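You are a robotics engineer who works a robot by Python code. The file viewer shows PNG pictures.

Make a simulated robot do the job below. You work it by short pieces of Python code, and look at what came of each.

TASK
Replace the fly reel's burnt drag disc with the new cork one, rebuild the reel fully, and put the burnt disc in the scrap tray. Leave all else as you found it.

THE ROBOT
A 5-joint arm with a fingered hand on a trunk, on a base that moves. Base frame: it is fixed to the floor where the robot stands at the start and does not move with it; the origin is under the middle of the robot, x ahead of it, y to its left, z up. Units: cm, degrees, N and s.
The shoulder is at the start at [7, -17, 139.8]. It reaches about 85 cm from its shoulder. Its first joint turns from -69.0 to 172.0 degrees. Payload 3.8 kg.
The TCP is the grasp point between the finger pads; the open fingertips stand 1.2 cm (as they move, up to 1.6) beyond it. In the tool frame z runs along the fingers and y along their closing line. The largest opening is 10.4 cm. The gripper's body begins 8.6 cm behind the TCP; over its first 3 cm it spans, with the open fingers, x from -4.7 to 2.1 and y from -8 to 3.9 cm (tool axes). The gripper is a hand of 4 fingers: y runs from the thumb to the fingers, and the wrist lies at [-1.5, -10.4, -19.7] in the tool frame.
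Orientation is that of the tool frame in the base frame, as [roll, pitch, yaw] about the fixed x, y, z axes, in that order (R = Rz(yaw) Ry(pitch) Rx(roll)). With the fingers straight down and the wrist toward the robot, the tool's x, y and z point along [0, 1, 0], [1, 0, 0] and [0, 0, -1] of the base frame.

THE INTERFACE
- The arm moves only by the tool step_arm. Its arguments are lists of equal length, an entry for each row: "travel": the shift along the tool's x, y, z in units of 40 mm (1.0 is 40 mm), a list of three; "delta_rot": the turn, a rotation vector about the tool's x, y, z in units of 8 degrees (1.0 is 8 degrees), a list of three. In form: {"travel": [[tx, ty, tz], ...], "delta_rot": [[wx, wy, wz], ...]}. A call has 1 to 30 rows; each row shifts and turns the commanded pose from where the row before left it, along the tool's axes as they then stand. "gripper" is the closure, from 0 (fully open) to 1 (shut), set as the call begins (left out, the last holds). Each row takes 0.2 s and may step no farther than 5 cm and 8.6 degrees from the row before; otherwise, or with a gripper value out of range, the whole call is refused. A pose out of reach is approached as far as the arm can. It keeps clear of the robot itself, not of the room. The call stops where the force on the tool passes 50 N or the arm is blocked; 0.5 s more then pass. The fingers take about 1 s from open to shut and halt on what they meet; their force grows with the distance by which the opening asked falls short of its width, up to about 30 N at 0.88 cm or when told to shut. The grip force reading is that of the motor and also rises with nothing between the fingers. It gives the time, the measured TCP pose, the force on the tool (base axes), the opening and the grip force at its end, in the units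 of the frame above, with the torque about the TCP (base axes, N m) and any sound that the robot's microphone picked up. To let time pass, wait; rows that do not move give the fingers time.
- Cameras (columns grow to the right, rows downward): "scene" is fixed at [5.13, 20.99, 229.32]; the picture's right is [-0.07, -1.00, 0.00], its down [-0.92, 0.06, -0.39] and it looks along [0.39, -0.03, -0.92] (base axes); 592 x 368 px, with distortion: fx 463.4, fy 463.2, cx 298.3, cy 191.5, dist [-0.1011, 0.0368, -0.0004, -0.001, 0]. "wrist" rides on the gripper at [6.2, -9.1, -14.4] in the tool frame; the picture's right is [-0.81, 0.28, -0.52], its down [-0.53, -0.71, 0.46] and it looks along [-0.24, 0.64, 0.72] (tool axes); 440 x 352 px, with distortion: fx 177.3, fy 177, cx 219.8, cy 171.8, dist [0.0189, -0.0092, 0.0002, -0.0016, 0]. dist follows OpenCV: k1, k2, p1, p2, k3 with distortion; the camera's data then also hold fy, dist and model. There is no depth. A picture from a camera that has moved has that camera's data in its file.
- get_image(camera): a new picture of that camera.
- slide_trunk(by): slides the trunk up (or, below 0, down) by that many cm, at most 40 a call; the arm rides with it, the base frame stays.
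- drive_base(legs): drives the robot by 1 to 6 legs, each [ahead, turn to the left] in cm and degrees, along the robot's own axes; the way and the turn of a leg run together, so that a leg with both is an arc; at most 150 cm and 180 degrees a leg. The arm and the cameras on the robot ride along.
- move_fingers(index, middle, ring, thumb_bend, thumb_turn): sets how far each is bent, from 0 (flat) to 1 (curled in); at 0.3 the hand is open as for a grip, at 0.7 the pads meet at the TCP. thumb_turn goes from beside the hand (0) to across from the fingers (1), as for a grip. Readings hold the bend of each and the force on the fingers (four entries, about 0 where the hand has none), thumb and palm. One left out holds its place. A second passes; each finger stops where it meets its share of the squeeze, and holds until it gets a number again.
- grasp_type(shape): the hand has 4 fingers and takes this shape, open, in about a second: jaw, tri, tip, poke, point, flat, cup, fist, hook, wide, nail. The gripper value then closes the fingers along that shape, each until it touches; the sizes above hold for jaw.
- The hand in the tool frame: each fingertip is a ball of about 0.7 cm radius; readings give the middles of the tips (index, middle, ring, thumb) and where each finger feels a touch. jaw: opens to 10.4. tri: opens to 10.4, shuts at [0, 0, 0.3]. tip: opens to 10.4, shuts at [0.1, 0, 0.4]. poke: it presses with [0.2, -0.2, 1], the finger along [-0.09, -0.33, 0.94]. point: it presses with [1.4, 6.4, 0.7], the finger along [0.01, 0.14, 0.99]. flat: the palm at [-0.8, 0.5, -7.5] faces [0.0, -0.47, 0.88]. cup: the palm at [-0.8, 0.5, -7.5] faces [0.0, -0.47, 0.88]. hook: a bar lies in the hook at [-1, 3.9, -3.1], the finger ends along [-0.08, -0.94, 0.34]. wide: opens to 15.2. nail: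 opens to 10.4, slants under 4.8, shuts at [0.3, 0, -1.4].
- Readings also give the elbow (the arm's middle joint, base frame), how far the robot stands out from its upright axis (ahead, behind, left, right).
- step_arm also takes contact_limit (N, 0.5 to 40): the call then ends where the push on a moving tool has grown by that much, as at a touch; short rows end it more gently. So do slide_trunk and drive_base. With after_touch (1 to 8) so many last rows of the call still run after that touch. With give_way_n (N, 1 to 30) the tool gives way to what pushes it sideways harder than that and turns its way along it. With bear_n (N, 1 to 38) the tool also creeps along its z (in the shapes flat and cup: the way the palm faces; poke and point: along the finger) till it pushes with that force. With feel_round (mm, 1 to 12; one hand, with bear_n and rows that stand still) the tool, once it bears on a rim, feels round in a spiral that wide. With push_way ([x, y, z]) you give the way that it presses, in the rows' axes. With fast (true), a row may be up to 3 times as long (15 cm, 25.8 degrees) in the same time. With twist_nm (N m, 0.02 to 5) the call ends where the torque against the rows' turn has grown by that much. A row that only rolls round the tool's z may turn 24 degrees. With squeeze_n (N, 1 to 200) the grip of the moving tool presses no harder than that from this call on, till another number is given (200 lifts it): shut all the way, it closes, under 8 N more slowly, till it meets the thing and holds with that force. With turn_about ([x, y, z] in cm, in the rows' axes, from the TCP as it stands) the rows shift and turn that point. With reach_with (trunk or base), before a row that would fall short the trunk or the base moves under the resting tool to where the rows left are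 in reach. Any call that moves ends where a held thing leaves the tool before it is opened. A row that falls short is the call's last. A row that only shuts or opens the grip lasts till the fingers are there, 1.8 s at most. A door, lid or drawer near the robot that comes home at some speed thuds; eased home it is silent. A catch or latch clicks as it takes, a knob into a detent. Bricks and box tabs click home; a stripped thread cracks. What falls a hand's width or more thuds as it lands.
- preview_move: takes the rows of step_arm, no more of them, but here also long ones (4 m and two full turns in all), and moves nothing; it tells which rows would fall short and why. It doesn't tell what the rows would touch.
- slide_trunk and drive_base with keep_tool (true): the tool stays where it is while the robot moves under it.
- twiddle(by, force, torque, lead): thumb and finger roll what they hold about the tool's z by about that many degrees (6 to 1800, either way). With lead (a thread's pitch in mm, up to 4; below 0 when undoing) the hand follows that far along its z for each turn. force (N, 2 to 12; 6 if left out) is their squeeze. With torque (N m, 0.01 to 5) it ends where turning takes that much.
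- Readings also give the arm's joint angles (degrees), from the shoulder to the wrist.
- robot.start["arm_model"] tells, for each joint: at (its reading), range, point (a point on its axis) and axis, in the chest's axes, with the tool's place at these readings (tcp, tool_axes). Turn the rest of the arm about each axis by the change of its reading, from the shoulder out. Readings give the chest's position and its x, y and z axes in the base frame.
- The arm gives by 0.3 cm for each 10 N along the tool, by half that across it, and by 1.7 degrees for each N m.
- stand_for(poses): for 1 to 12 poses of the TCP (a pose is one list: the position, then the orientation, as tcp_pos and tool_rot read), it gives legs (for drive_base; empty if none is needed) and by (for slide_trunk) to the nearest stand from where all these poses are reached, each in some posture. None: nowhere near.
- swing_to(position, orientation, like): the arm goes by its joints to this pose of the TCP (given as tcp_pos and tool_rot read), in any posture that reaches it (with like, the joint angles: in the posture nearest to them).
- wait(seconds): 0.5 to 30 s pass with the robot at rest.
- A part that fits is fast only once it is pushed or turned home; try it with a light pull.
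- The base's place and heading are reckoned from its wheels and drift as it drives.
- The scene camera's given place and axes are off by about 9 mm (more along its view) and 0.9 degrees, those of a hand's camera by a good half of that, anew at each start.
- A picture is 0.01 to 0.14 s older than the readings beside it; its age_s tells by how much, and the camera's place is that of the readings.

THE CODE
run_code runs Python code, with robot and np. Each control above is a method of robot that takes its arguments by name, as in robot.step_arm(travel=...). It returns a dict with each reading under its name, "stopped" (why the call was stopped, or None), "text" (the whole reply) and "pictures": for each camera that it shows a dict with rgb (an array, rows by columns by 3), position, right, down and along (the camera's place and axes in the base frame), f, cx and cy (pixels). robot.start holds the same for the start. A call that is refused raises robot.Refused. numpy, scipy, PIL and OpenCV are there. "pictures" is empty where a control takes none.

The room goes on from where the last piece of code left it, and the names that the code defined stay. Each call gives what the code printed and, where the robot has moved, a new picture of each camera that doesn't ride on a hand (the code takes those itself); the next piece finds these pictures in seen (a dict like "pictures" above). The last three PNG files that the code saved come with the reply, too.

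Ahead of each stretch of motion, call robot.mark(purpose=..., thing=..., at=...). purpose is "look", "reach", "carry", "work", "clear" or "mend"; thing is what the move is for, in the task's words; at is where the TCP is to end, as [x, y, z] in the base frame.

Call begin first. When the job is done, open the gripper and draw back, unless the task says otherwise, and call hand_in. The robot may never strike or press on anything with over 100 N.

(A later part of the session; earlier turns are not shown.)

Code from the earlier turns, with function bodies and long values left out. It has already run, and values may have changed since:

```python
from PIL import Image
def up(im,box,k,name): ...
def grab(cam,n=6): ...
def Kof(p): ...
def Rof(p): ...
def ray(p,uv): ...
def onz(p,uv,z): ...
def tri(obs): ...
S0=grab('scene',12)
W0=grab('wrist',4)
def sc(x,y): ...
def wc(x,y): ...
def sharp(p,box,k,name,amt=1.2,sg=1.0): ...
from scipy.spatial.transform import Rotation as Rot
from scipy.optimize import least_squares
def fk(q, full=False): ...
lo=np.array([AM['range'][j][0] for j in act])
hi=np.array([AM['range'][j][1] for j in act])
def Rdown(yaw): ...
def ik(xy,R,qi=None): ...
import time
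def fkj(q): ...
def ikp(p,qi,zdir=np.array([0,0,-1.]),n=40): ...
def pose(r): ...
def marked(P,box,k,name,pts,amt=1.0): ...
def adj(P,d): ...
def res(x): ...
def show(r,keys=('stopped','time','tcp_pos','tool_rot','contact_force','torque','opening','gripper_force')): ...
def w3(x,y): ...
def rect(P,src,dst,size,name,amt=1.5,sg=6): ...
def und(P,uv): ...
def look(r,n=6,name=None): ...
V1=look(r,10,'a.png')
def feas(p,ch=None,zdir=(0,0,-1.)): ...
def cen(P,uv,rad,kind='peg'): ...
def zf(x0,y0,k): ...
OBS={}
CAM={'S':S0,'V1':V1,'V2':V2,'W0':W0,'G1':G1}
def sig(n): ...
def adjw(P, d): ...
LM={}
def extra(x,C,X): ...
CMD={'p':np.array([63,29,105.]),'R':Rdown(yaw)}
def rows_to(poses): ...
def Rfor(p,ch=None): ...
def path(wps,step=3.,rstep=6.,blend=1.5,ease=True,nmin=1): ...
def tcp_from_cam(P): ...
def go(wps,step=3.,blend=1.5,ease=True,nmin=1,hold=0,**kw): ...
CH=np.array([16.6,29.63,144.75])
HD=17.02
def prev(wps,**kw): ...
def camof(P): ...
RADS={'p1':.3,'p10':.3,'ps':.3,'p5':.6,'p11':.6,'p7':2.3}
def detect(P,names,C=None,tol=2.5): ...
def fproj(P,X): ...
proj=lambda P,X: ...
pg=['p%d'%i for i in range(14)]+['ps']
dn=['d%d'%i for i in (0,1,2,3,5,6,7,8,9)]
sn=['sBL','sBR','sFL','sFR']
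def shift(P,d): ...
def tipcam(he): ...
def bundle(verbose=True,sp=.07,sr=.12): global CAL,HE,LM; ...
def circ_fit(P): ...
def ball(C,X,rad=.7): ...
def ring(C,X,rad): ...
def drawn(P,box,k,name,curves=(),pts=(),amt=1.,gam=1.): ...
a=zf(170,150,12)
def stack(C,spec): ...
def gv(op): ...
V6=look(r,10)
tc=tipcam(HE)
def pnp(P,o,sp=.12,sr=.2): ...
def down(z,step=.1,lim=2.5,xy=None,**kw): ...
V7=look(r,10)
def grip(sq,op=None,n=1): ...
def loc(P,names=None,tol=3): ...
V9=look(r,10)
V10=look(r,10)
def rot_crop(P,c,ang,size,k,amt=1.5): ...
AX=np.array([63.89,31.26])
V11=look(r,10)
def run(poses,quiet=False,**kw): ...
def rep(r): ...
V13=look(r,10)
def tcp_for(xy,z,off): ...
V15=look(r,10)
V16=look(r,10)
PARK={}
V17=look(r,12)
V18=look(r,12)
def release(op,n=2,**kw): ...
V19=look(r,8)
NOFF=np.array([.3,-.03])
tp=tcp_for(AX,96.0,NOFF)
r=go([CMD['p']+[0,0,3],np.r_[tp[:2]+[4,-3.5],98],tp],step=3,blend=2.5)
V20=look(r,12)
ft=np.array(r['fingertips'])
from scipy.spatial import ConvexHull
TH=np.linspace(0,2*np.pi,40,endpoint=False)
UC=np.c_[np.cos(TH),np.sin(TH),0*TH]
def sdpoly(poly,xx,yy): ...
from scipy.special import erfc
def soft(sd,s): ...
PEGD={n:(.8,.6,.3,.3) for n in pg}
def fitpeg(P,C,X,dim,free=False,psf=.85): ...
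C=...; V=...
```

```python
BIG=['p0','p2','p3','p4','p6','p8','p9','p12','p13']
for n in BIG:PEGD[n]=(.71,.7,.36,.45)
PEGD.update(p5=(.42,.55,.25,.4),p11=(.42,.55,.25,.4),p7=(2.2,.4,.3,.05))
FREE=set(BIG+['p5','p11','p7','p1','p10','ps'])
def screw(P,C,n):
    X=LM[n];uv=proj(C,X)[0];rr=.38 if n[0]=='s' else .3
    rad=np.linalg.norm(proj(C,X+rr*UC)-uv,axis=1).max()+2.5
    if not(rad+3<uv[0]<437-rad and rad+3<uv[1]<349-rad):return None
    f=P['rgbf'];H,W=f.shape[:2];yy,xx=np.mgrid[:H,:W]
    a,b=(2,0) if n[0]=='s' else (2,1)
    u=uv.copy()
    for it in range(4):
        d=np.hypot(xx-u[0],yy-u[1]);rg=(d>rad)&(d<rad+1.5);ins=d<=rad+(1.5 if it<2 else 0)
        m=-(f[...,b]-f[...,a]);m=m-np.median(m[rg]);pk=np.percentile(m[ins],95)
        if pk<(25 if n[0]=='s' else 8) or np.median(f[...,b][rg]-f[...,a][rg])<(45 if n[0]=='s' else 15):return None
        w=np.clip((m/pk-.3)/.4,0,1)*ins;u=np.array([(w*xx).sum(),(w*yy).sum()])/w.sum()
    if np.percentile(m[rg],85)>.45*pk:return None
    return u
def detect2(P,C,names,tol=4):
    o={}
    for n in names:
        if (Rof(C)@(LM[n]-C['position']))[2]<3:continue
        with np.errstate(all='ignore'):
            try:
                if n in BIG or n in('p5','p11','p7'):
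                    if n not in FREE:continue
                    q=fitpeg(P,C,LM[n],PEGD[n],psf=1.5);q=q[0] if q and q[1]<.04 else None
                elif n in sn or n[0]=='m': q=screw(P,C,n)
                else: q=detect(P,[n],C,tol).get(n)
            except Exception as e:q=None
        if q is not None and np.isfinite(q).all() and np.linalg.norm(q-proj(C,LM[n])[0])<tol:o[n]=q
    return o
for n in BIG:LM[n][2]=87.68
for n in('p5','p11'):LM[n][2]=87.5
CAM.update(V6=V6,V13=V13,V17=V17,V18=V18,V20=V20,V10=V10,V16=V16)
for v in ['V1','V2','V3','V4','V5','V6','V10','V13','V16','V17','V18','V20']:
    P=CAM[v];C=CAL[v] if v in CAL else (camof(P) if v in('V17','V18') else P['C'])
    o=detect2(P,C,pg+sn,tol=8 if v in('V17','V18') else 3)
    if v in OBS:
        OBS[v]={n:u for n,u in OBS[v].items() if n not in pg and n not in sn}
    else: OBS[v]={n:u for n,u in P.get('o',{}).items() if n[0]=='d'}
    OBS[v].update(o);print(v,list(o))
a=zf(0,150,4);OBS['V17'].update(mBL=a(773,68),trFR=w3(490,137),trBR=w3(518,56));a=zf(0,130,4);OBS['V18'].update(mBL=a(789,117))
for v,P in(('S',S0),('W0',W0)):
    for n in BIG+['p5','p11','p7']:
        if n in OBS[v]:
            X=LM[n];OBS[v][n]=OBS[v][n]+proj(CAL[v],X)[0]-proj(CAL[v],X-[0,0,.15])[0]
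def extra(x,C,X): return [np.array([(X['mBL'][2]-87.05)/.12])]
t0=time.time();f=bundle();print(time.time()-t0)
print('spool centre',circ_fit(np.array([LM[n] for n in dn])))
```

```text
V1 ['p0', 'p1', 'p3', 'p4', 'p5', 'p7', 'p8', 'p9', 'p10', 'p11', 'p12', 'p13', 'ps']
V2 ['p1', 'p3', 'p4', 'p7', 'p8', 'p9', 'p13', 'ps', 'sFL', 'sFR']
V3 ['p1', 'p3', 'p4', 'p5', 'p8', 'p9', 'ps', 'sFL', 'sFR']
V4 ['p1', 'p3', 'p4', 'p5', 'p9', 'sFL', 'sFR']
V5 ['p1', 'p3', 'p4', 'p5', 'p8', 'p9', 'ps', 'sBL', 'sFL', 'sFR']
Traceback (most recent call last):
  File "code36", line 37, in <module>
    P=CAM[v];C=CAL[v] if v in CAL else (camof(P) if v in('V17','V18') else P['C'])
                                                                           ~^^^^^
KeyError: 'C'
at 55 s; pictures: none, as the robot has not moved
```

```python
V6['o']=detect(V6,['d6','d7','d8','d9','d5','sBL','sFL','sFR'],tol=3);V6['C']=pnp(V6,V6['o'])
for v in ['V1','V2','V3','V4','V5','V6','V10','V13','V16','V17','V18','V20']:
    P=CAM[v];C=CAL[v] if v in CAL else (camof(P) if v in('V17','V18') else P['C'])
    o=detect2(P,C,pg+sn,tol=8 if v in('V17','V18') else 3)
    if v not in OBS: OBS[v]={n:u for n,u in P.get('o',{}).items() if n[0]=='d'}
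    OBS[v].update(o)
    extra_s=[n for n in (['sBL','sBR'] if v in('V2','V3') else ['sBR'] if v=='V1' else ['sBL'] if v not in('V17','V18') else []) if n not in o]
    OBS[v].update(detect(P,extra_s,C,1.5));print(v,list(OBS[v]))
a=zf(0,150,4);OBS['V17'].update(mBL=a(773,68),trFR=w3(490,137),trBR=w3(518,56));a=zf(0,130,4);OBS['V18'].update(mBL=a(789,117))
for v,P in(('S',S0),('W0',W0)):
    for n in BIG+['p5','p11','p7']:
        if n in OBS[v]:
            X=LM[n];OBS[v][n]=OBS[v][n]+proj(CAL[v],X)[0]-proj(CAL[v],X-[0,0,.15])[0]
def extra(x,C,X): return [np.array([(X['mBL'][2]-87.05)/.12])]
t0=time.time();f=bundle();print(time.time()-t0)
print('spool centre',circ_fit(np.array([LM[n] for n in dn])))
```

```text
V1 ['cBR', 'mBL', 'mFR', 'shBR', 'trFL', 'trBL', 'trBR', 'trFR', 'p0', 'p1', 'p3', 'p4', 'p5', 'p7', 'p8', 'p9', 'p10', 'p11', 'p12', 'p13', 'ps', 'sBR']
V2 ['cBR', 'cFL', 'cFR', 'cBL', 'brL', 'brR', 'cap', 'kFL', 'kFR', 'cw', 'hd', 'd0', 'd1', 'd2', 'd3', 'd5', 'd6', 'd7', 'd8', 'd9', 'mFL', 'mBR', 'shBR', 'trFL', 'trBL', 'p1', 'p3', 'p4', 'p7', 'p8', 'p9', 'p13', 'ps', 'sFL', 'sFR', 'sBL', 'sBR']
V3 ['d0', 'd1', 'd5', 'd6', 'd7', 'd8', 'd9', 'brL', 'brR', 'cap', 'cw', 'kFL', 'kFR', 'p1', 'p3', 'p4', 'p5', 'p8', 'p9', 'ps', 'sFL', 'sFR', 'sBL', 'sBR']
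V4 ['d1', 'd5', 'd6', 'd7', 'd8', 'd9', 'brL', 'brR', 'cw', 'kFL', 'kFR', 'hd', 'p1', 'p3', 'p4', 'p5', 'p9', 'sFL', 'sFR', 'sBL']
V5 ['d1', 'd6', 'd7', 'd8', 'd9', 'brL', 'brR', 'cap', 'cw', 'kFL', 'kFR', 'p1', 'p3', 'p4', 'p5', 'p8', 'p9', 'ps', 'sBL', 'sFL', 'sFR']
V6 ['d6', 'd7', 'd8', 'd9', 'd5', 'p1', 'p3', 'p4', 'p5', 'p8', 'p9', 'ps', 'sBL', 'sFL', 'sFR']
V10 ['d6', 'd7', 'd8', 'd9', 'd5', 'p1', 'p3', 'p4', 'p5', 'p8', 'p9', 'ps', 'sBL', 'sFL', 'sFR']
V13 ['d6', 'd7', 'd8', 'd9', 'p1', 'p3', 'p4', 'p5', 'p8', 'p9', 'ps', 'sBL', 'sFL', 'sFR']
V16 ['d6', 'd7', 'd8', 'd9', 'p1', 'p3', 'p4', 'p5', 'p8', 'p9', 'ps', 'sBL', 'sFL', 'sFR']
V17 ['p1', 'p3', 'p4', 'p5', 'ps']
V18 ['p1', 'p3', 'p4', 'p5', 'ps', 'sBR']
V20 ['d6', 'd7', 'd8', 'd9', 'p1', 'p3', 'p4', 'p5', 'p8', 'p9', 'ps', 'sBL', 'sFL', 'sFR']
cost 211.1 HE [ 0.12  0.57  0.13  0.16  0.21 -0.33] +- [0.07 0.07 0.16 0.13 0.13 0.13] grp [ 0.04  0.03 -0.02]
S [-1.45  0.43 -1.02  2.09 -0.28 -0.05] rms 0.2 []
V1 [-0.02  0.02 -0.07  0.01  0.13  0.07] rms 0.58 []
V2 [ 0.06 -0.01  0.01 -0.02 -0.11  0.05] rms 0.27 []
W0 [ 0.01 -0.01 -0.01 -0.05 -0.02 -0.02] rms 0.08 []
G1 [-0.    0.    0.01  0.    0.02 -0.01] rms 0.7 []
V3 [-0.02 -0.01  0.04  0.03 -0.05  0.03] rms 0.18 []
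V4 [-0.02 -0.05  0.05 -0.    0.01 -0.01] rms 0.17 []
V5 [-0.05  0.13 -0.04  0.09  0.05  0.02] rms 0.14 []
V6 [ 0.1  -0.07 -0.05 -0.1  -0.05  0.04] rms 0.11 []
V10 [ 0.01 -0.03  0.1  -0.    0.21 -0.18] rms 0.22 []
V13 [-0.09  0.15  0.   -0.2  -0.09  0.06] rms 0.3 [('d6', [-0.2, 0.6]), ('sFL', [0.5, -0.6])]
V16 [-0.03  0.04 -0.01  0.02  0.06  0.  ] rms 0.24 [('p1', [-0.5, 1.1])]
V17 [-0.04 -0.07  0.05  0.06  0.05 -0.02] rms 0.8 [('p1', [-1.7, 1.2])]
V18 [-0.02 -0.02 -0.    0.21  0.   -0.05] rms 2.12 [('p1', [-1.5, 7.8])]
V20 [ 0.1   0.   -0.09 -0.03 -0.15 -0.03] rms 0.16 []
p0 [81.05 10.33 88.01]; p1 [82.55  3.7  87.55]; p2 [ 78.72 -11.    88.01]; p3 [75.88  2.24 88.01]; p4 [74.44  8.89 88.  ]; p5 [73.04 15.52 87.78]; p6 [ 72.15 -12.43  88.  ]; p7 [69.24  0.82 88.27]; p8 [67.83  7.44 88.01]; p9 [66.4  14.08 88.01]; p10 [64.06 -7.25 87.48]; p11 [62.63 -0.65 87.85]; p12 [61.21  6.01 88.  ]; p13 [59.76 12.64 88.01]; sBL [69.4  38.1  87.71]; sBR [71.74 27.36 87.72]; sFL [56.7  35.32 87.71]; sFR [59.02 24.67 87.71]; brL [58.1  32.14 91.24]; brR [58.95 28.07 91.31]; cap [63.59 31.25 95.02]; kFL [59.41 34.96 88.07]; kFR [61.29 26.1  88.19]; cw [62.9  34.79 91.87]; hd [64.4  27.69 94.15]; mBL [82.2  20.75 87.1 ]; mBR [ 89.43 -12.19  87.12]; mFL [56.01 15.02 87.11]; mFR [ 63.1  -17.75  87.11]; shBR [78.41 44.12 86.66]; trFL [92.   42.18 88.38]; trBL [101.29  44.35  88.89]; trBR [104.57  32.34  88.49]; trFR [95.14 30.25 88.72]; d0 [64.72 34.67 91.41]; d1 [66.28 33.64 91.41]; d2 [67.01 31.95 91.41]; d3 [67.04 30.15 91.41]; d5 [62.51 27.81 91.41]; d6 [60.97 28.82 91.41]; d7 [60.11 30.47 91.41]; d8 [60.21 32.32 91.41]; d9 [61.22 33.88 91.41]; cBR [72.71 26.67 87.47]; ps [77.29 -4.36 87.48]; 
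11.703190088272095
spool centre (array([63.60073162, 31.23294747]), np.float64(3.5718030589938787))
at 55 s; pictures: none, as the robot has not moved
```

```python
for v in('V17','V18','V16'):OBS[v].pop('p1',None)
OBS['V17'].update(mBL=zf(0,150,4)(773,68))
CAM.update(V7=V7,V9=V9,V11=V11,V15=V15)
for v in('V7','V9','V11','V15'):
    P=CAM[v];C=pnp(P,detect(P,['d6','d7','d8','d9','sBL','sFL','sFR'],tol=4))
    OBS[v]=detect2(P,C,[n for n in pg if n!='p1']+sn+['d6','d7','d8','d9'],tol=3);print(v,list(OBS[v]))
TOUCH={'V7':(.08,-.03),'V9':(.1,0),'V11':(.07,-.03),'V15':(None,.01),'V16':(None,-.03)}
def intool(C,he,X):
    t=tipcam(he);return t['position']+Rof(t).T@(Rof(C)@(np.array(X)-C['position']))
def extra(x,C,X):
    c=circ_fit(np.array([X[n] for n in dn]))[0];o=[]
    for v,(a,b) in TOUCH.items():
        q=intool(C[v],x[:6],np.r_[c,94.5])
        if a is not None:o.append((q[0]-a)/.08)
        o.append((q[1]-b)/.06)
    o.append((intool(C['V18'],x[:6],np.r_[80,17,X['mBL'][2]-.05])[2]+.70)/.08)
    extra.o=o
    return [np.array(o)]
t0=time.time();f=bundle();print(time.time()-t0,np.round(extra.o,1))
AX=circ_fit(np.array([LM[n] for n in dn]))[0];print('axis',AX)
```

```text
V7 ['p3', 'p4', 'p5', 'p8', 'p9', 'ps', 'sBL', 'sFL', 'sFR', 'd6', 'd7', 'd8', 'd9']
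V9 ['p3', 'p4', 'p5', 'p8', 'p9', 'ps', 'sBL', 'sFL', 'sFR', 'd6', 'd7', 'd8', 'd9']
V11 ['p3', 'p4', 'p5', 'p8', 'p9', 'ps', 'sBL', 'sFL', 'sFR', 'd6', 'd7', 'd8', 'd9']
V15 ['p3', 'p4', 'p5', 'p8', 'p9', 'ps', 'sBL', 'sFL', 'sFR', 'd6', 'd7', 'd8', 'd9']
cost 144.8 HE [ 0.14  0.52  0.36  0.15  0.16 -0.44] +- [0.06 0.06 0.09 0.13 0.12 0.12] grp [ 0.01  0.01 -0.06]
S [-1.43  0.28 -1.1   2.1  -0.27 -0.17] rms 0.21 []
V1 [-0.01  0.04 -0.08  0.03  0.15  0.09] rms 0.58 []
V2 [ 0.07 -0.03  0.   -0.01 -0.12  0.07] rms 0.26 []
W0 [ 0.   -0.   -0.   -0.03 -0.02 -0.  ] rms 0.08 []
G1 [-0.    0.    0.    0.    0.01 -0.01] rms 0.68 []
V3 [-0.01 -0.02  0.03  0.03 -0.05  0.05] rms 0.17 [('sBL', [0.4, 0.7])]
V4 [ 0.01 -0.03  0.04  0.05 -0.   -0.01] rms 0.16 []
V5 [-0.03  0.14 -0.04  0.14  0.05  0.03] rms 0.13 []
V6 [ 0.11 -0.06 -0.06 -0.05 -0.05  0.05] rms 0.08 []
V10 [ 0.02 -0.02  0.1   0.04  0.2  -0.17] rms 0.2 []
V13 [-0.07  0.16  0.   -0.13 -0.09  0.07] rms 0.32 [('d6', [-0.3, 0.7]), ('sFL', [0.5, -0.7])]
V16 [-0.05  0.06 -0.02  0.02  0.01  0.03] rms 0.08 []
V17 [-0.05 -0.1   0.02 -0.02  0.01 -0.07] rms 0.68 []
V18 [-0.04 -0.02 -0.01  0.08 -0.08 -0.09] rms 0.18 []
V20 [ 0.1   0.02 -0.1   0.01 -0.16 -0.03] rms 0.11 []
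V7 [-0.09 -0.03 -0.    0.03  0.08  0.03] rms 0.09 []
V9 [ 0.03 -0.01 -0.03  0.    0.05 -0.13] rms 0.11 []
V11 [ 0.16 -0.02  0.15 -0.03  0.07 -0.08] rms 0.2 []
V15 [-0.15  0.03  0.   -0.15  0.    0.1 ] rms 0.2 []
p0 [81.26 10.25 87.83]; p1 [82.7   3.61 87.32]; p2 [ 78.88 -11.12  87.83]; p3 [76.06  2.15 87.84]; p4 [74.65  8.81 87.83]; p5 [73.26 15.47 87.59]; p6 [ 72.29 -12.53  87.83]; p7 [69.4   0.75 88.1 ]; p8 [68.01  7.38 87.83]; p9 [66.59 14.03 87.84]; p10 [64.19 -7.32 87.3 ]; p11 [62.77 -0.71 87.68]; p12 [61.37  5.96 87.83]; p13 [59.93 12.61 87.83]; sBL [69.65 38.1  87.52]; sBR [71.97 27.35 87.54]; sFL [56.91 35.35 87.53]; sFR [59.22 24.66 87.53]; brL [58.31 32.15 91.07]; brR [59.15 28.07 91.13]; cap [63.81 31.25 94.84]; kFL [59.63 34.97 87.89]; kFR [61.49 26.09 88.  ]; cw [63.13 34.79 91.69]; hd [64.61 27.67 93.97]; mBL [82.35 20.71 87.12]; mBR [ 89.5  -12.23  87.11]; mFL [56.16 15.06 87.11]; mFR [ 63.17 -17.76  87.11]; shBR [78.68 44.11 86.51]; trFL [92.28 42.12 88.25]; trBL [101.58  44.28  88.77]; trBR [104.76  32.25  88.47]; trFR [95.34 30.19 88.67]; d0 [64.96 34.68 91.21]; d1 [66.52 33.64 91.21]; d2 [67.26 31.94 91.21]; d3 [67.28 30.14 91.21]; d5 [62.73 27.8  91.21]; d6 [61.17 28.81 91.21]; d7 [60.33 30.47 91.21]; d8 [60.43 32.33 91.21]; d9 [61.45 33.89 91.21]; cBR [72.94 26.64 87.3 ]; ps [77.47 -4.46 87.31]; 
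11.054386377334595 [-0.8  0.6  1.  -2.1 -0.6 -1.6 -0.2  0.7  0.7]
axis [63.82928727 31.22851684]
at 55 s; pictures: none, as the robot has not moved
```

```python
USE=[n for n in pg if n!='p1']+sn+['mBL','mFL','d6','d7','d8','d9']
def loc(P,names=None,tol=4,quiet=False):
    names=names or USE
    C=camof(P);o=detect2(P,C,names,tol=tol);C=pnp(P,o) if o else pnp0(P)
    o={n:u for n,u in o.items() if np.linalg.norm(proj(C,LM[n])[0]-u)<1.2}
    if o:C=pnp(P,o)
    P['C']=C;P['o']=o
    if not quiet:print('   pnp',list(o),'rms %.2f'%C['rms'],'tcp',C['tp'].round(2),'act-cmd',(C['tp']-CMD['p']).round(2),'rot',Rot.from_matrix(C['tR']).as_euler('xyz',degrees=True).round(2).tolist())
    return C
def pnp0(P):
    C=camof(P);C['tp'],C['tR']=tcp_from_cam(P);C['rms']=9;C['n']=0;return C
def see(r,n=10,names=None,tol=4):
    global V,C,tc
    grab('wrist',1);V=look(r,n);C=loc(V,names,tol);tc=tipcam(HE);V['cmd']=CMD['p'].copy();return V
def aim(xy,z,off):
    # commanded TCP that puts tool point off over xy at true TCP height z, given the last fix
    return tcp_for(xy,z,np.array(off))-(C['tp']-V['cmd'])
def tool_xy(X): return (C['tR'].T@(np.array(X)-C['tp'])).round(2)
V=V20;V['cmd']=CMD['p'].copy();C=loc(V);tc=tipcam(HE)
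tp=aim(AX,92.65,(.2,-.03));print(tp)
r=go([np.r_[tp[:2],94.2],tp],step=.9,blend=.5)
r=grip(10)
see(r);print('axis in tool',tool_xy(np.r_[AX,93.7]));ft=np.array(r['fingertips'])
drawn(V,(160,130,290,260),9,'a.png',[ball(tc,ft[i]) for i in(0,3)]+[ring(C,np.r_[AX,94.15],1.6),ring(C,np.r_[AX,93.2],1.6)],gam=.7);K0=V
```

```text
pnp ['p3', 'p4', 'p5', 'p8', 'p9', 'ps', 'sBL', 'sFL', 'sFR', 'd6', 'd7', 'd8', 'd9'] rms 0.10 tcp [64.01 30.82 95.97] act-cmd [-0.02 -0.17 -0.03] rot [179.97, 0.02, 112.11]
[63.95410969 31.2271216  92.67888474]
t 56.4 stop  | tcp [63.98 31.22 92.61] [-179.9, 0.0, 112.2] cmd [63.95 31.23 92.68] 112.2 | F [-0.6, -0.1, -0.5] | open 4.37 gf 0.1 ff [0.0, 0.0, 0.1, 0.0, 0.0, 0.1] ch 144.64
t 57.9 stop  | tcp [63.99 31.23 92.64] [-179.8, -0.1, 112.3] cmd [63.95 31.23 92.68] 112.2 | F [-0.1, -0.1, 1.5] | open 2.88 gf 4.7 ff [7.6, 0.1, 0.0, 0.0, 7.0, 0.0] ch 144.74
    {'mean force': [0.38, 0.06, 0.04], 'touch': [[-0.07, 1.72, -0.9], None, None, [0.27, -1.81, -1.4]]}
   tips [[0.19, 2.1, -1.24], [-0.82, -0.41, -5.31], [-2.53, -0.66, -6.07], [0.18, -2.39, -1.5]]
   pnp ['p3', 'p4', 'p5', 'p8', 'p9', 'ps', 'sBL', 'sFL', 'sFR', 'd7', 'd8', 'd9'] rms 0.15 tcp [63.83 31.23 92.77] act-cmd [-0.12  0.    0.09] rot [-179.79, -0.29, 112.24]
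axis in tool [ 0.   -0.   -0.93]
at 58 s; pictures: scene, a.png
```

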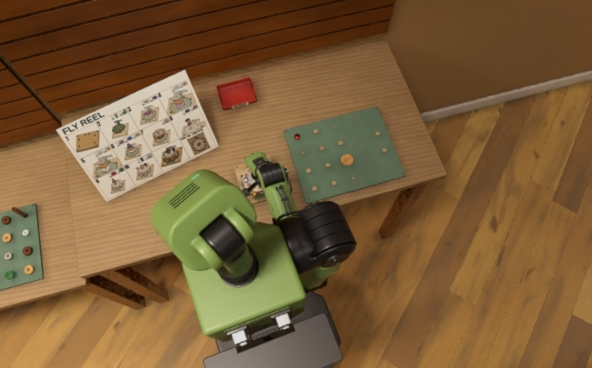

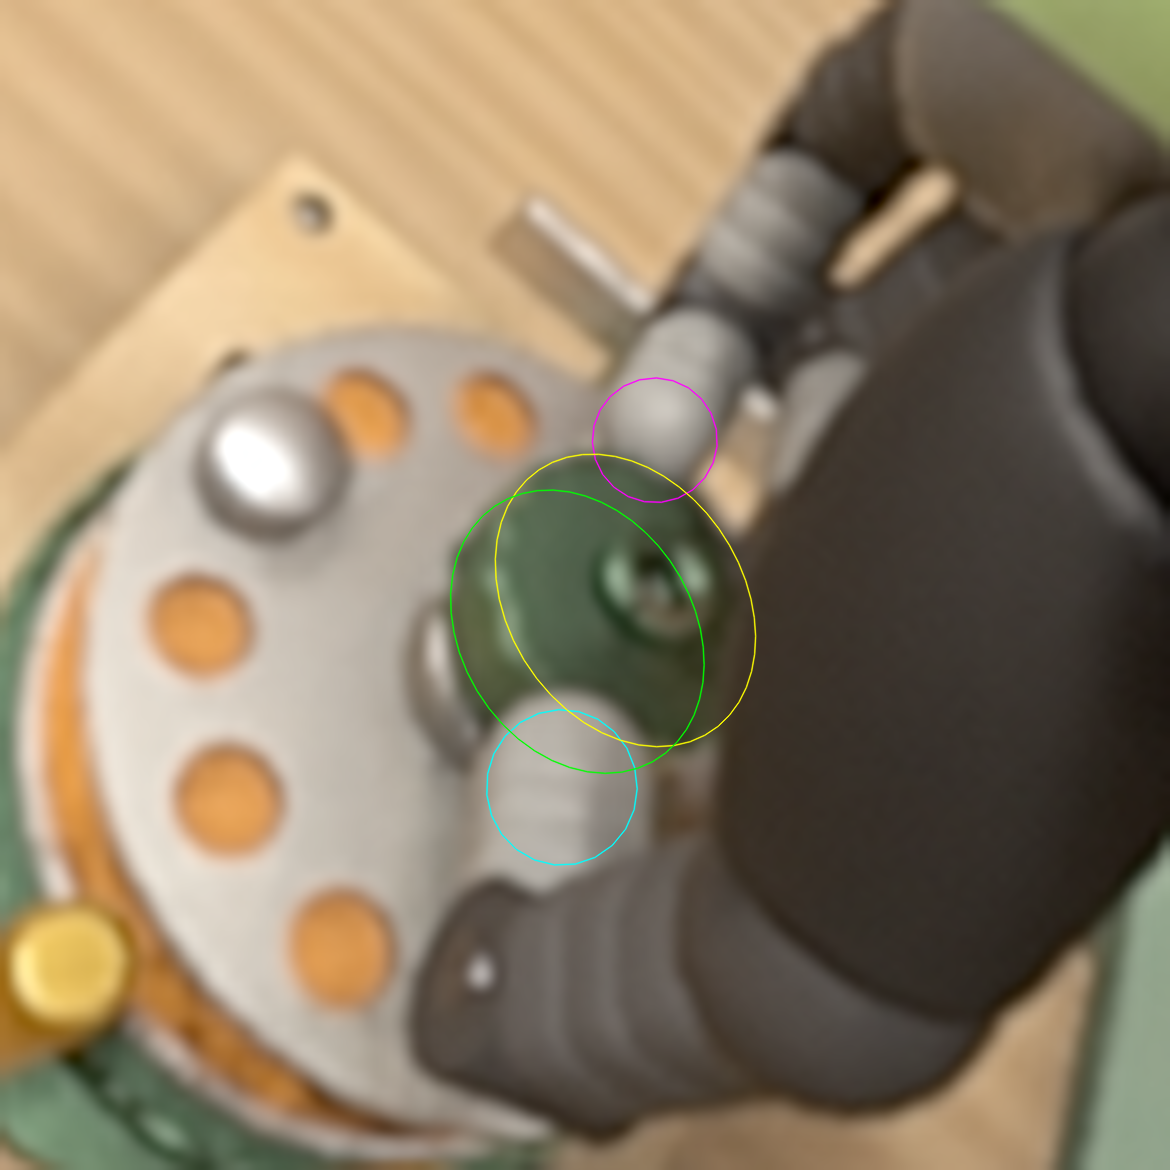

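```python
robot.mark(purpose='work',thing='fly reel drag knob',at=list(CMD['p']+[0,0,2.4]))
r=down(CMD['p'][2]+2.4,step=.2,lim=10,squeeze_n=14);print(r['fingertips'])
see(r);ft=np.array(r['fingertips'])
def intoolring(off,rad,R=np.eye(3)): return proj(tc,[np.array(off)+rad*(R@[np.cos(t),np.sin(t),0]) for t in np.linspace(0,6.283,48)])
drawn(V,(160,130,290,260),9,'a.png',[intoolring([0,0,-1.38],1.6),intoolring([0,0,-.43],1.6)],gam=.7)
```

```text
t 60.8 stop  | tcp [63.96 31.39 95.16] [-179.8, -0.3, 112.3] cmd [63.95 31.23 95.08] 112.5 | F [1.4, -0.5, -3.6] | open 2.64 gf 14.2 ff [11.6, 0.1, 0.0, 0.0, 11.9, 0.1] ch 144.72
    {'touch': [[-0.22, 1.56, -0.75], None, None, [0.47, -1.82, -0.83]]}
[[0.28, 2.05, -1.32], [-0.94, -0.33, -5.91], [-2.46, -0.45, -6.58], [0.31, -2.39, -1.41]]
   pnp ['p3', 'p4', 'p5', 'p8', 'p9', 'ps', 'sBL', 'sFL', 'sFR'] rms 0.05 tcp [63.82 31.31 95.08] act-cmd [-0.13  0.08 -0.  ] rot [-179.91, -0.43, 112.35]
at 61 s; pictures: scene, a.png
```

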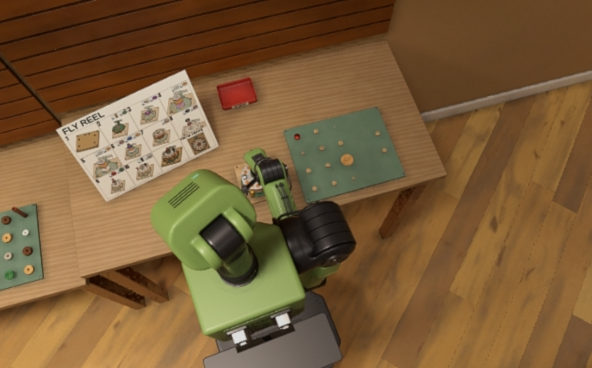

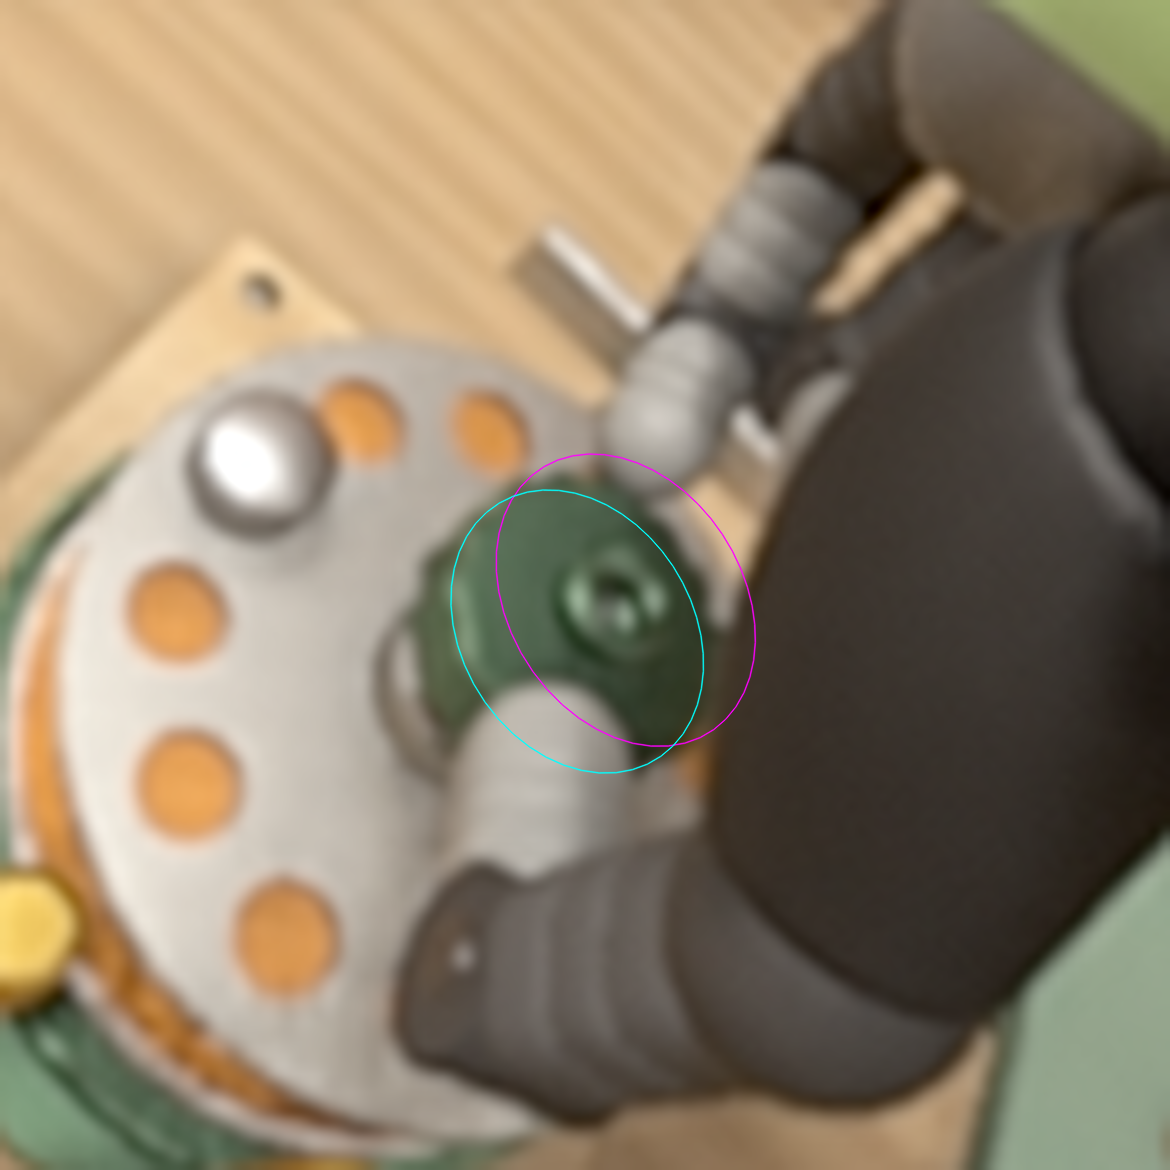

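```python
K1=V
im1=drawn(K0,(90,130,260,310),5,None,pts=proj(K0['C'],[LM[n] for n in ['brL','brR','kFL','kFR','d7','d8','d9']]),gam=.8)
im2=drawn(K1,(90,130,260,310),5,None,pts=proj(K1['C'],[LM[n] for n in ['brL','brR','kFL','kFR','d7','d8','d9']]),gam=.8)
Image.fromarray(np.hstack([im1,im2])).save('a.png')
print(r['text'])
```

```text
time: 60.8
tcp_pos: [63.96, 31.39, 95.16]
tool_rot: [-179.8, -0.3, 112.3]
contact_force: [1.4, -0.5, -3.6]
torque: [0.04, 0.02, -0.01]
opening: 2.64
gripper_force: 14.2
shape: nail
bend: [0.71, 1.0, 1.0, 0.5, 1.0]
finger forces: [11.6, 0.1, 0.0, 0.0, 11.9, 0.1]
fingertips: [[0.28, 2.05, -1.32], [-0.94, -0.33, -5.91], [-2.46, -0.45, -6.58], [0.31, -2.39, -1.41]]
touch: [[-0.22, 1.56, -0.75], -, -, [0.47, -1.82, -0.83]]
joint angles: [-4.6, -4.6, 0.0, 108.8, 0.0, -67.6, -7.2]
elbow: [27.61, 18.11, 110.75]
joints allow a turn about the tool's z of: [0.0, 0.0]
trunk travel left (down, up): [-90.0, 4.0]
robot x, y, heading: [16.22, 30.02, 17.2]
stands out: [51.8, 27.2, 30.9, 30.9]
chest position: [16.59, 29.7, 144.72]
chest axes: [[0.9566, 0.2914, -0.0004], [-0.2914, 0.9566, 0.0001], [0.0004, 0.0, 1.0]]
at 61 s; pictures: a.png
```

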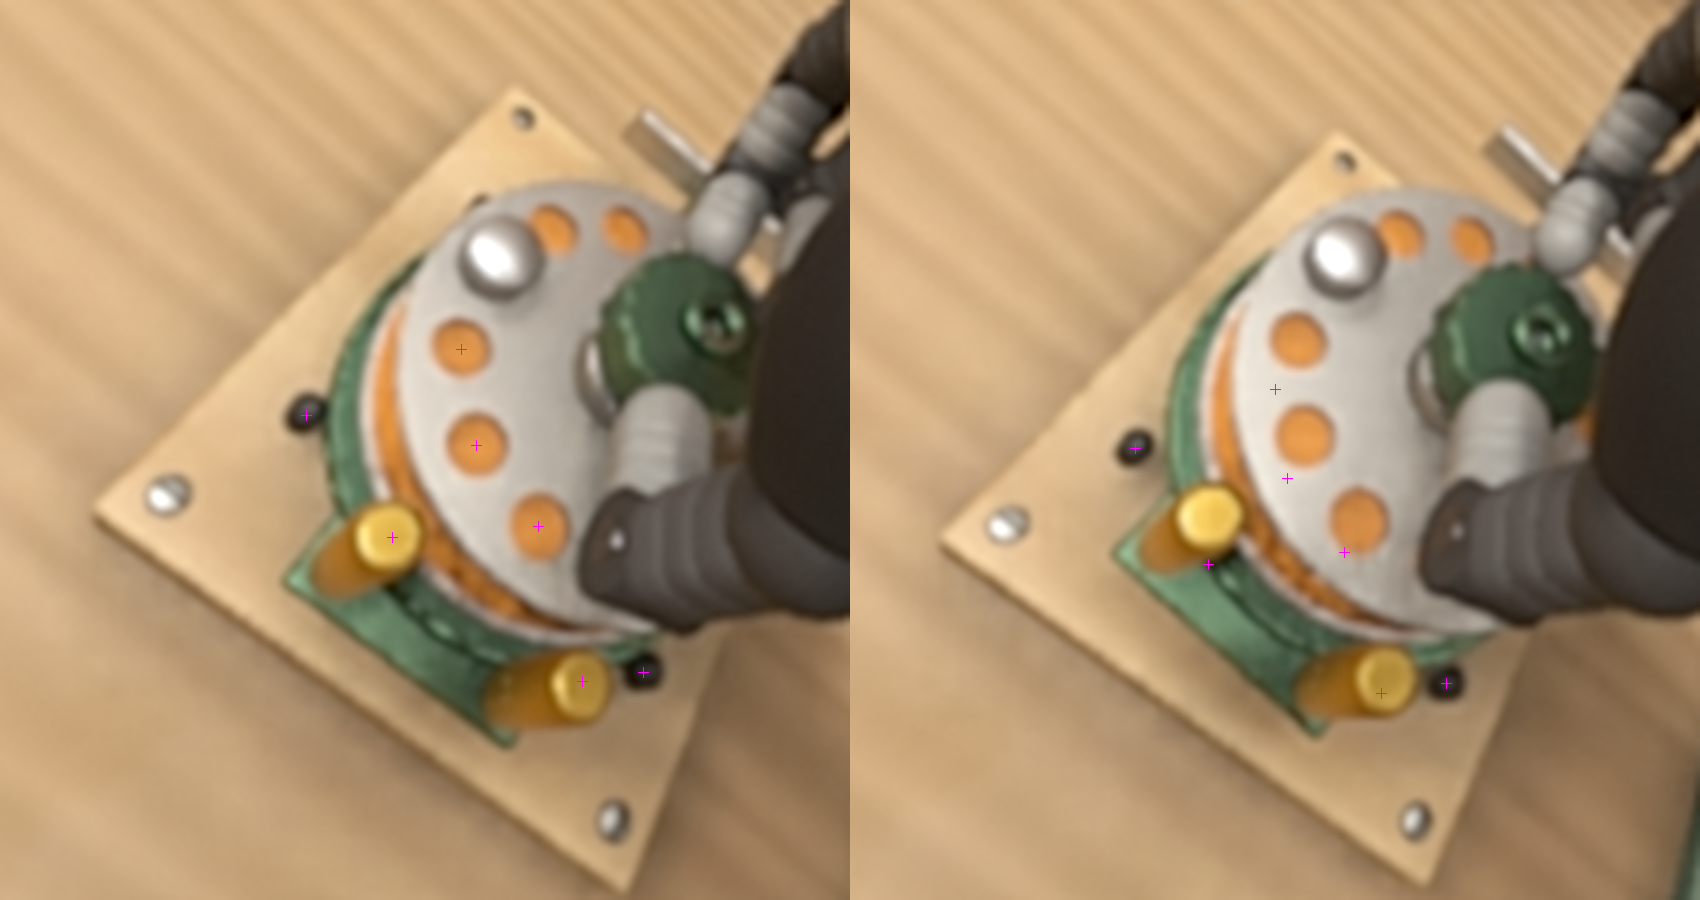

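```python
def reelobs(P,guess):
    o={}
    for n,(uv,rad,kind) in guess.items(): o[n]=cen(P,uv,rad,kind) if kind else np.array(uv)
    return o
a=zf(90,130,5)
g0={'d9':(a(461,348),8,'orange'),'d8':(a(477,443),8.5,'orange'),'d7':(a(540,526),8.5,'orange'),'d1':(a(624,229),6.5,'orange'),'brL':(a(388,537),0,None),'brR':(a(581,685),0,None),'cw':(a(501,258),0,None),'tip':(a(715,322),0,None),'fc1':(a(283,580),0,None),'fc2':(a(511,747),0,None),'foot':(a(644,112),0,None)}
g1={'d9':(a(1298-850,340),8,'orange'),'d8':(a(1305-850,435),8.5,'orange'),'d7':(a(1359-850,520),8.5,'orange'),'d1':(a(1471-850,238),6.5,'orange'),'brL':(a(1210-850,517),0,None),'brR':(a(1385-850,679),0,None),'cw':(a(1346-850,258),0,None),'tip':(a(1541-850,333),0,None),'fc1':(a(1111-850,553),0,None),'fc2':(a(1317-850,738),0,None),'foot':(a(1504-850,127),0,None)}
o0=reelobs(K0,g0);o1=reelobs(K1,g1)
zz={'d9':91.21,'d8':91.21,'d7':91.21,'d1':91.21,'brL':91.1,'brR':91.1,'cw':91.7,'tip':94.55,'fc1':87.7,'fc2':87.7,'foot':89.0}
RP={n:onz(K0['C'],o0[n],zz[n]) for n in o0};print({n:v.round(2).tolist() for n,v in RP.items()})
def reelpose(C,o):
    X=np.array([RP[n] for n in o]);uv=np.array(list(o.values()));c=np.r_[AX,87.3]
    f=least_squares(lambda x:(proj(C,(X-c)@Rot.from_rotvec(np.radians(x[3:])).as_matrix().T+c+x[:3])-uv).ravel(),np.zeros(6))
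    cov=np.linalg.inv(f.jac.T@f.jac)*.3**2
    print('reel base shift',f.x[:3].round(2),'rotvec',f.x[3:].round(1),'rms',np.sqrt((f.fun**2).mean()).round(2),'sd',np.sqrt(np.diag(cov)).round(2));return f.x
x=reelpose(K1['C'],o1)
```

```text
{'d9': [61.43, 33.9, 91.21], 'd8': [60.41, 32.32, 91.21], 'd7': [60.3, 30.46, 91.21], 'd1': [66.52, 33.64, 91.21], 'brL': [58.25, 32.2, 91.1], 'brR': [59.11, 28.03, 91.1], 'cw': [63.17, 34.78, 91.7], 'tip': [63.89, 31.18, 94.55], 'fc1': [57.44, 32.75, 87.7], 'fc2': [58.6, 27.31, 87.7], 'foot': [72.06, 36.02, 89.0]}
reel base shift [0.02 0.27 1.72] rotvec [ 1.1 -0.8 -4.4] rms 0.17 sd [0.02 0.02 0.04 0.27 0.23 0.14]
at 61 s; pictures: none, as the robot has not moved
```

```python
def iky(p,yaw,ch=None,pitch=0.):
    # pose with the closing line (tool y) along yaw-90, tipped down by pitch; roll about it is what the arm gives
    Rb=Rot.from_euler('z',HD,degrees=True).as_matrix();c=CH.copy()
    if ch is not None:c[2]=ch
    pl=Rb.T@(np.array(p,float)-c);a=np.radians(yaw-90-HD);b=np.radians(pitch);yd=np.array([np.cos(a)*np.cos(b),np.sin(a)*np.cos(b),np.sin(b)])
    q=feas(p,ch)[0]
    for it in range(40):
        pp,R,Jv,Jw,_=fkj(q);z=R[:,1];e=np.r_[pl-pp,30*(yd-z)]
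        if np.linalg.norm(e)<1e-3:break
        J=np.vstack([Jv,30*np.cross(Jw.T,z).T]);dq=np.degrees(np.linalg.solve(J.T@J+.05*np.eye(5),J.T@e));m=np.abs(dq).max()
        q=np.clip(q+dq*min(1,15/m),lo,hi)
    return q,Rb@R,np.linalg.norm(e)
def posey(X,yaw,off,pitch=0.,ch=None):
    p=np.array(X,float)
    for _ in range(4):q,R,e=iky(p,yaw,ch,pitch);p=np.array(X)-R@np.array(off,float)
    assert e<.05
    return p,R
off=np.array([0,0,-.8]);X0=CMD['p']+CMD['R']@off;y0=np.degrees(np.arctan2(CMD['R'][1,0],CMD['R'][0,0]))
ps=[posey(X0+t*np.array([-.06,-.02,-.7]),y0+2.8*t,off) for t in np.linspace(0,1,7)[1:]]
print(Rot.from_matrix(ps[-1][1]).as_euler('xyz',degrees=True));T,W=rows_to(ps);print(robot.preview_move(travel=T,delta_rot=W)['text'])
robot.mark(purpose='mend',thing='fly reel',at=list(ps[-1][0]-[0,0,1.1]))
r=run(ps);see(r,names=[n for n in USE if n[0]!='d'])
def trackreel(P,x):
    c=np.r_[AX,87.3];Xn={n:Rot.from_rotvec(np.radians(x[3:])).as_matrix()@(RP[n]-c)+c+x[:3] for n in RP};o={}
    for n in('d9','d8','d7','d1'):o[n]=cen(P,proj(P['C'],Xn[n])[0],8.5 if n!='d1' else 6.5,'orange')
    return o,Xn
sharp(V,(90,130,260,310),5,'a.png');K2=V
```

```text
[-179.99999203    1.94870492  115.26516255]
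every row is in reach
fingertips at the last pose, as now bent (base frame): [[65.5, 32.4, 95.7], [63.8, 30.5, 100.3], [64.4, 29.1, 101.1], [61.5, 30.6, 95.8]]
t 62.6 stop  | tcp [63.77 31.31 94.45] [179.9, 1.6, 115.1] cmd [63.91 31.18 94.38] 115.3 | F [-1.2, -0.4, -3.4] | open 2.64 gf 14.3 ff [12.5, 0.0, 0.0, 0.1, 12.7, 0.0] ch 144.72
    {'touch': [[-0.21, 1.64, -0.69], None, None, [0.42, -1.86, -0.65]]}
   pnp ['p3', 'p4', 'p5', 'p8', 'p9', 'ps', 'sBL', 'sFL', 'sFR'] rms 0.04 tcp [63.82 31.23 94.43] act-cmd [-0.09  0.05  0.05] rot [-179.96, 1.66, 115.13]
at 63 s; pictures: scene, a.png
```

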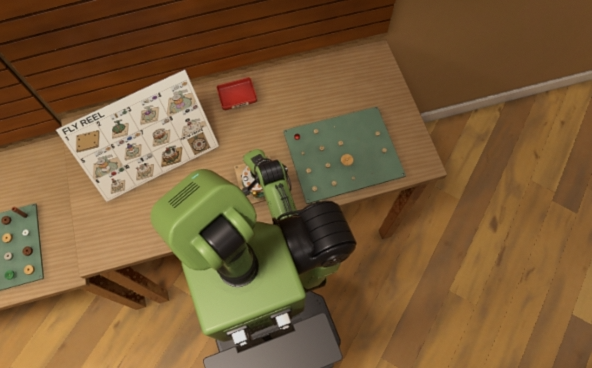

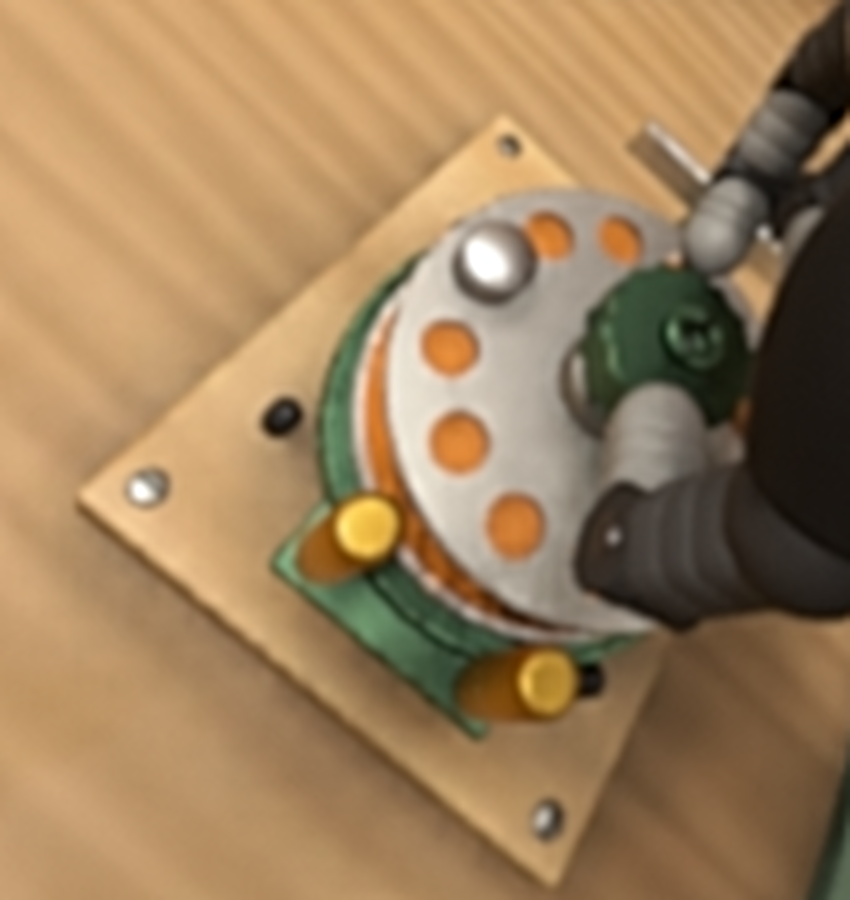

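```python
g2={'d9':(a(450,347),8,'orange'),'d8':(a(459,442),8.5,'orange'),'d7':(a(515,526),8.5,'orange'),'d1':(a(620,238),6.5,'orange'),'brL':(a(367,527),0,None),'brR':(a(548,683),0,None),'cw':(a(494,261),0,None),'tip':(a(696,336),0,None),'fc1':(a(271,565),0,None),'fc2':(a(482,740),0,None),'foot':(a(651,124),0,None)}
x=reelpose(K2['C'],reelobs(K2,g2))
```

```text
reel base shift [ 0.17 -0.09  1.11] rotvec [-1.2 -2.2  0. ] rms 0.13 sd [0.02 0.02 0.04 0.27 0.23 0.14]
at 63 s; pictures: none, as the robot has not moved
```

```python
X0=CMD['p']+CMD['R']@off;y1=y0+2.8
ps=[posey(X0+np.array([-.08*min(1,3*t),.04*min(1,3*t),-1.3*t]),y1-1.2*max(0,2*t-1),off) for t in np.linspace(0,1,11)[1:]]
r=run(ps,contact_limit=6);see(r,names=[n for n in USE if n[0]!='d'])
K3=V;drawn(V,(90,130,260,310),5,'a.png',pts=proj(C,list(RP.values())))
```

```text
t 65.5 stop stopped in row 10: the force on the tool changed by as much as was ask | tcp [63.83 31.3  93.24] [-179.8, 1.1, 114.1] cmd [63.82 31.23 93.24] 114.1 | F [3.0, 0.4, -1.8] | open 2.64 gf 14.4 ff [13.4, 0.0, 0.1, 0.0, 11.7, 0.0] ch 144.72
    {'touch': [[-0.23, 1.66, -0.68], None, None, [0.36, -1.77, -0.81]]}
   pnp ['p3', 'p4', 'p5', 'p8', 'p9', 'ps', 'sBL', 'sFL', 'sFR'] rms 0.04 tcp [63.79 31.27 93.31] act-cmd [-0.03  0.05  0.07] rot [-179.92, 0.88, 114.07]
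at 66 s; pictures: scene, a.png
```

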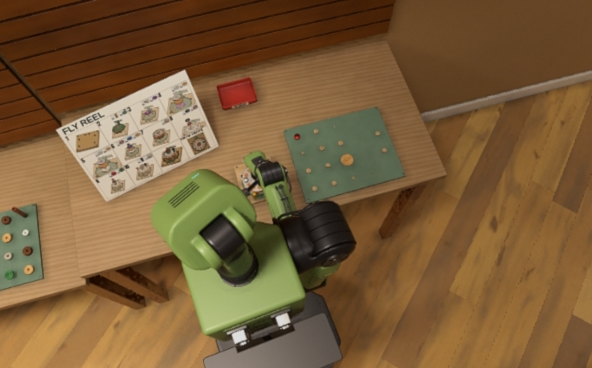

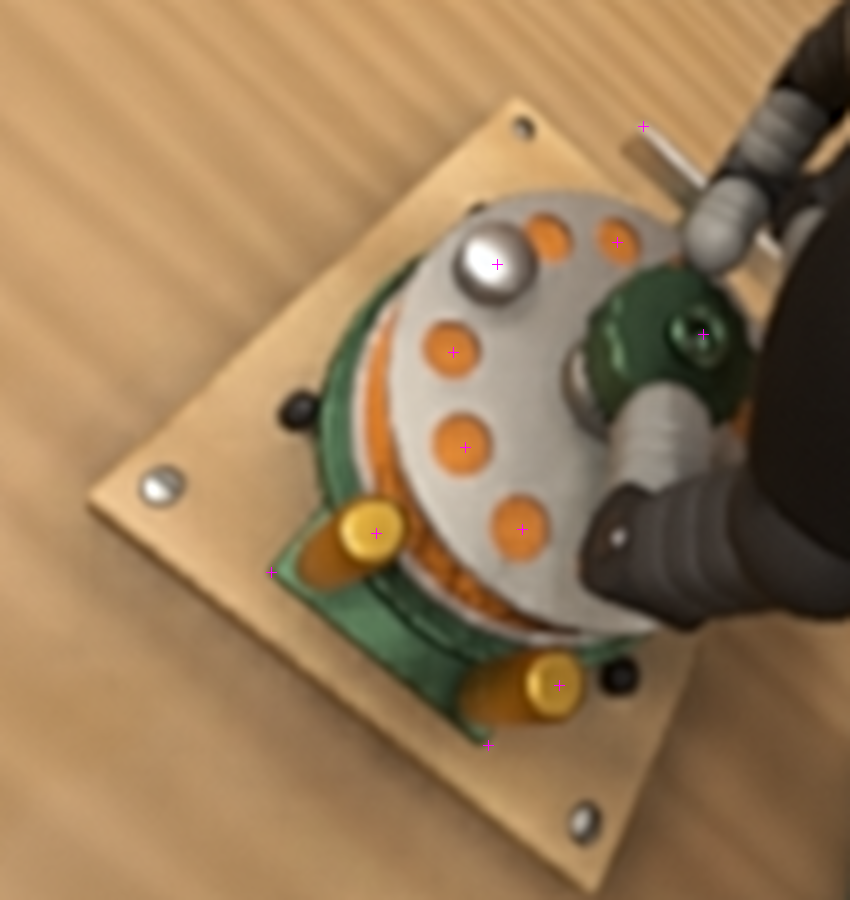

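```python
robot.mark(purpose='reach',thing='fly reel drag knob',at=[63.87,31.15,94.05])
r=run([(CMD['p'],CMD['R'])]*2,gripper=gv(4.6),squeeze_n=200,quiet=True)
tp=tcp_for(AX,94.08,np.array([.08,0]))
r=run([(CMD['p']+(tp-CMD['p'])*t,Rdown(112.4) if t==1 else Rot.from_euler('xyz',[180,.5,113.2],degrees=True).as_matrix()) for t in(.5,1)],quiet=True)
r=robot.grasp_type(shape='tip');print(r['fingertips'])
r=run([(CMD['p'],CMD['R'])],gripper=gv(4.2));print(r['fingertips'])
see(r);print('axis in tool',tool_xy(np.r_[AX,93.7]));ft=np.array(r['fingertips']);K4=V
drawn(V,(120,130,290,290),8,'a.png',[ball(tc,ft[i]) for i in(0,3)]+[ring(C,np.r_[AX,94.15],1.6),ring(C,np.r_[AX,93.2],1.6)],pts=proj(C,list(RP.values())),gam=.7)
```

```text
[[0.01, 5.51, 0.26], [-0.94, -0.38, -4.79], [-2.48, -0.66, -5.61], [0.05, -5.83, 0.22]]
t 70.4 stop  | tcp [63.6  31.24 94.06] [-179.9, 0.1, 112.7] cmd [63.86 31.15 94.08] 112.4 | F [0.1, -0.1, 0.4] | open 4.28 gf 0.1 ff [0.1, 0.1, 0.0, 0.0, 0.0, 0.1] ch 144.65
    {'mean force': [0.19, -0.05, -0.18]}
[[0.04, 2.89, 0.38], [-0.83, -0.36, -4.76], [-2.47, -0.69, -5.44], [0.0, -2.93, 0.26]]
   pnp ['p3', 'p4', 'p5', 'p8', 'p9', 'ps', 'sBL', 'sFL', 'sFR', 'd6', 'd7', 'd8', 'd9'] rms 0.28 tcp [63.67 31.16 94.13] act-cmd [-0.19  0.    0.05] rot [-179.77, -0.1, 112.71]
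axis in tool [0.   0.17 0.43]
at 70 s; pictures: scene, a.png
```

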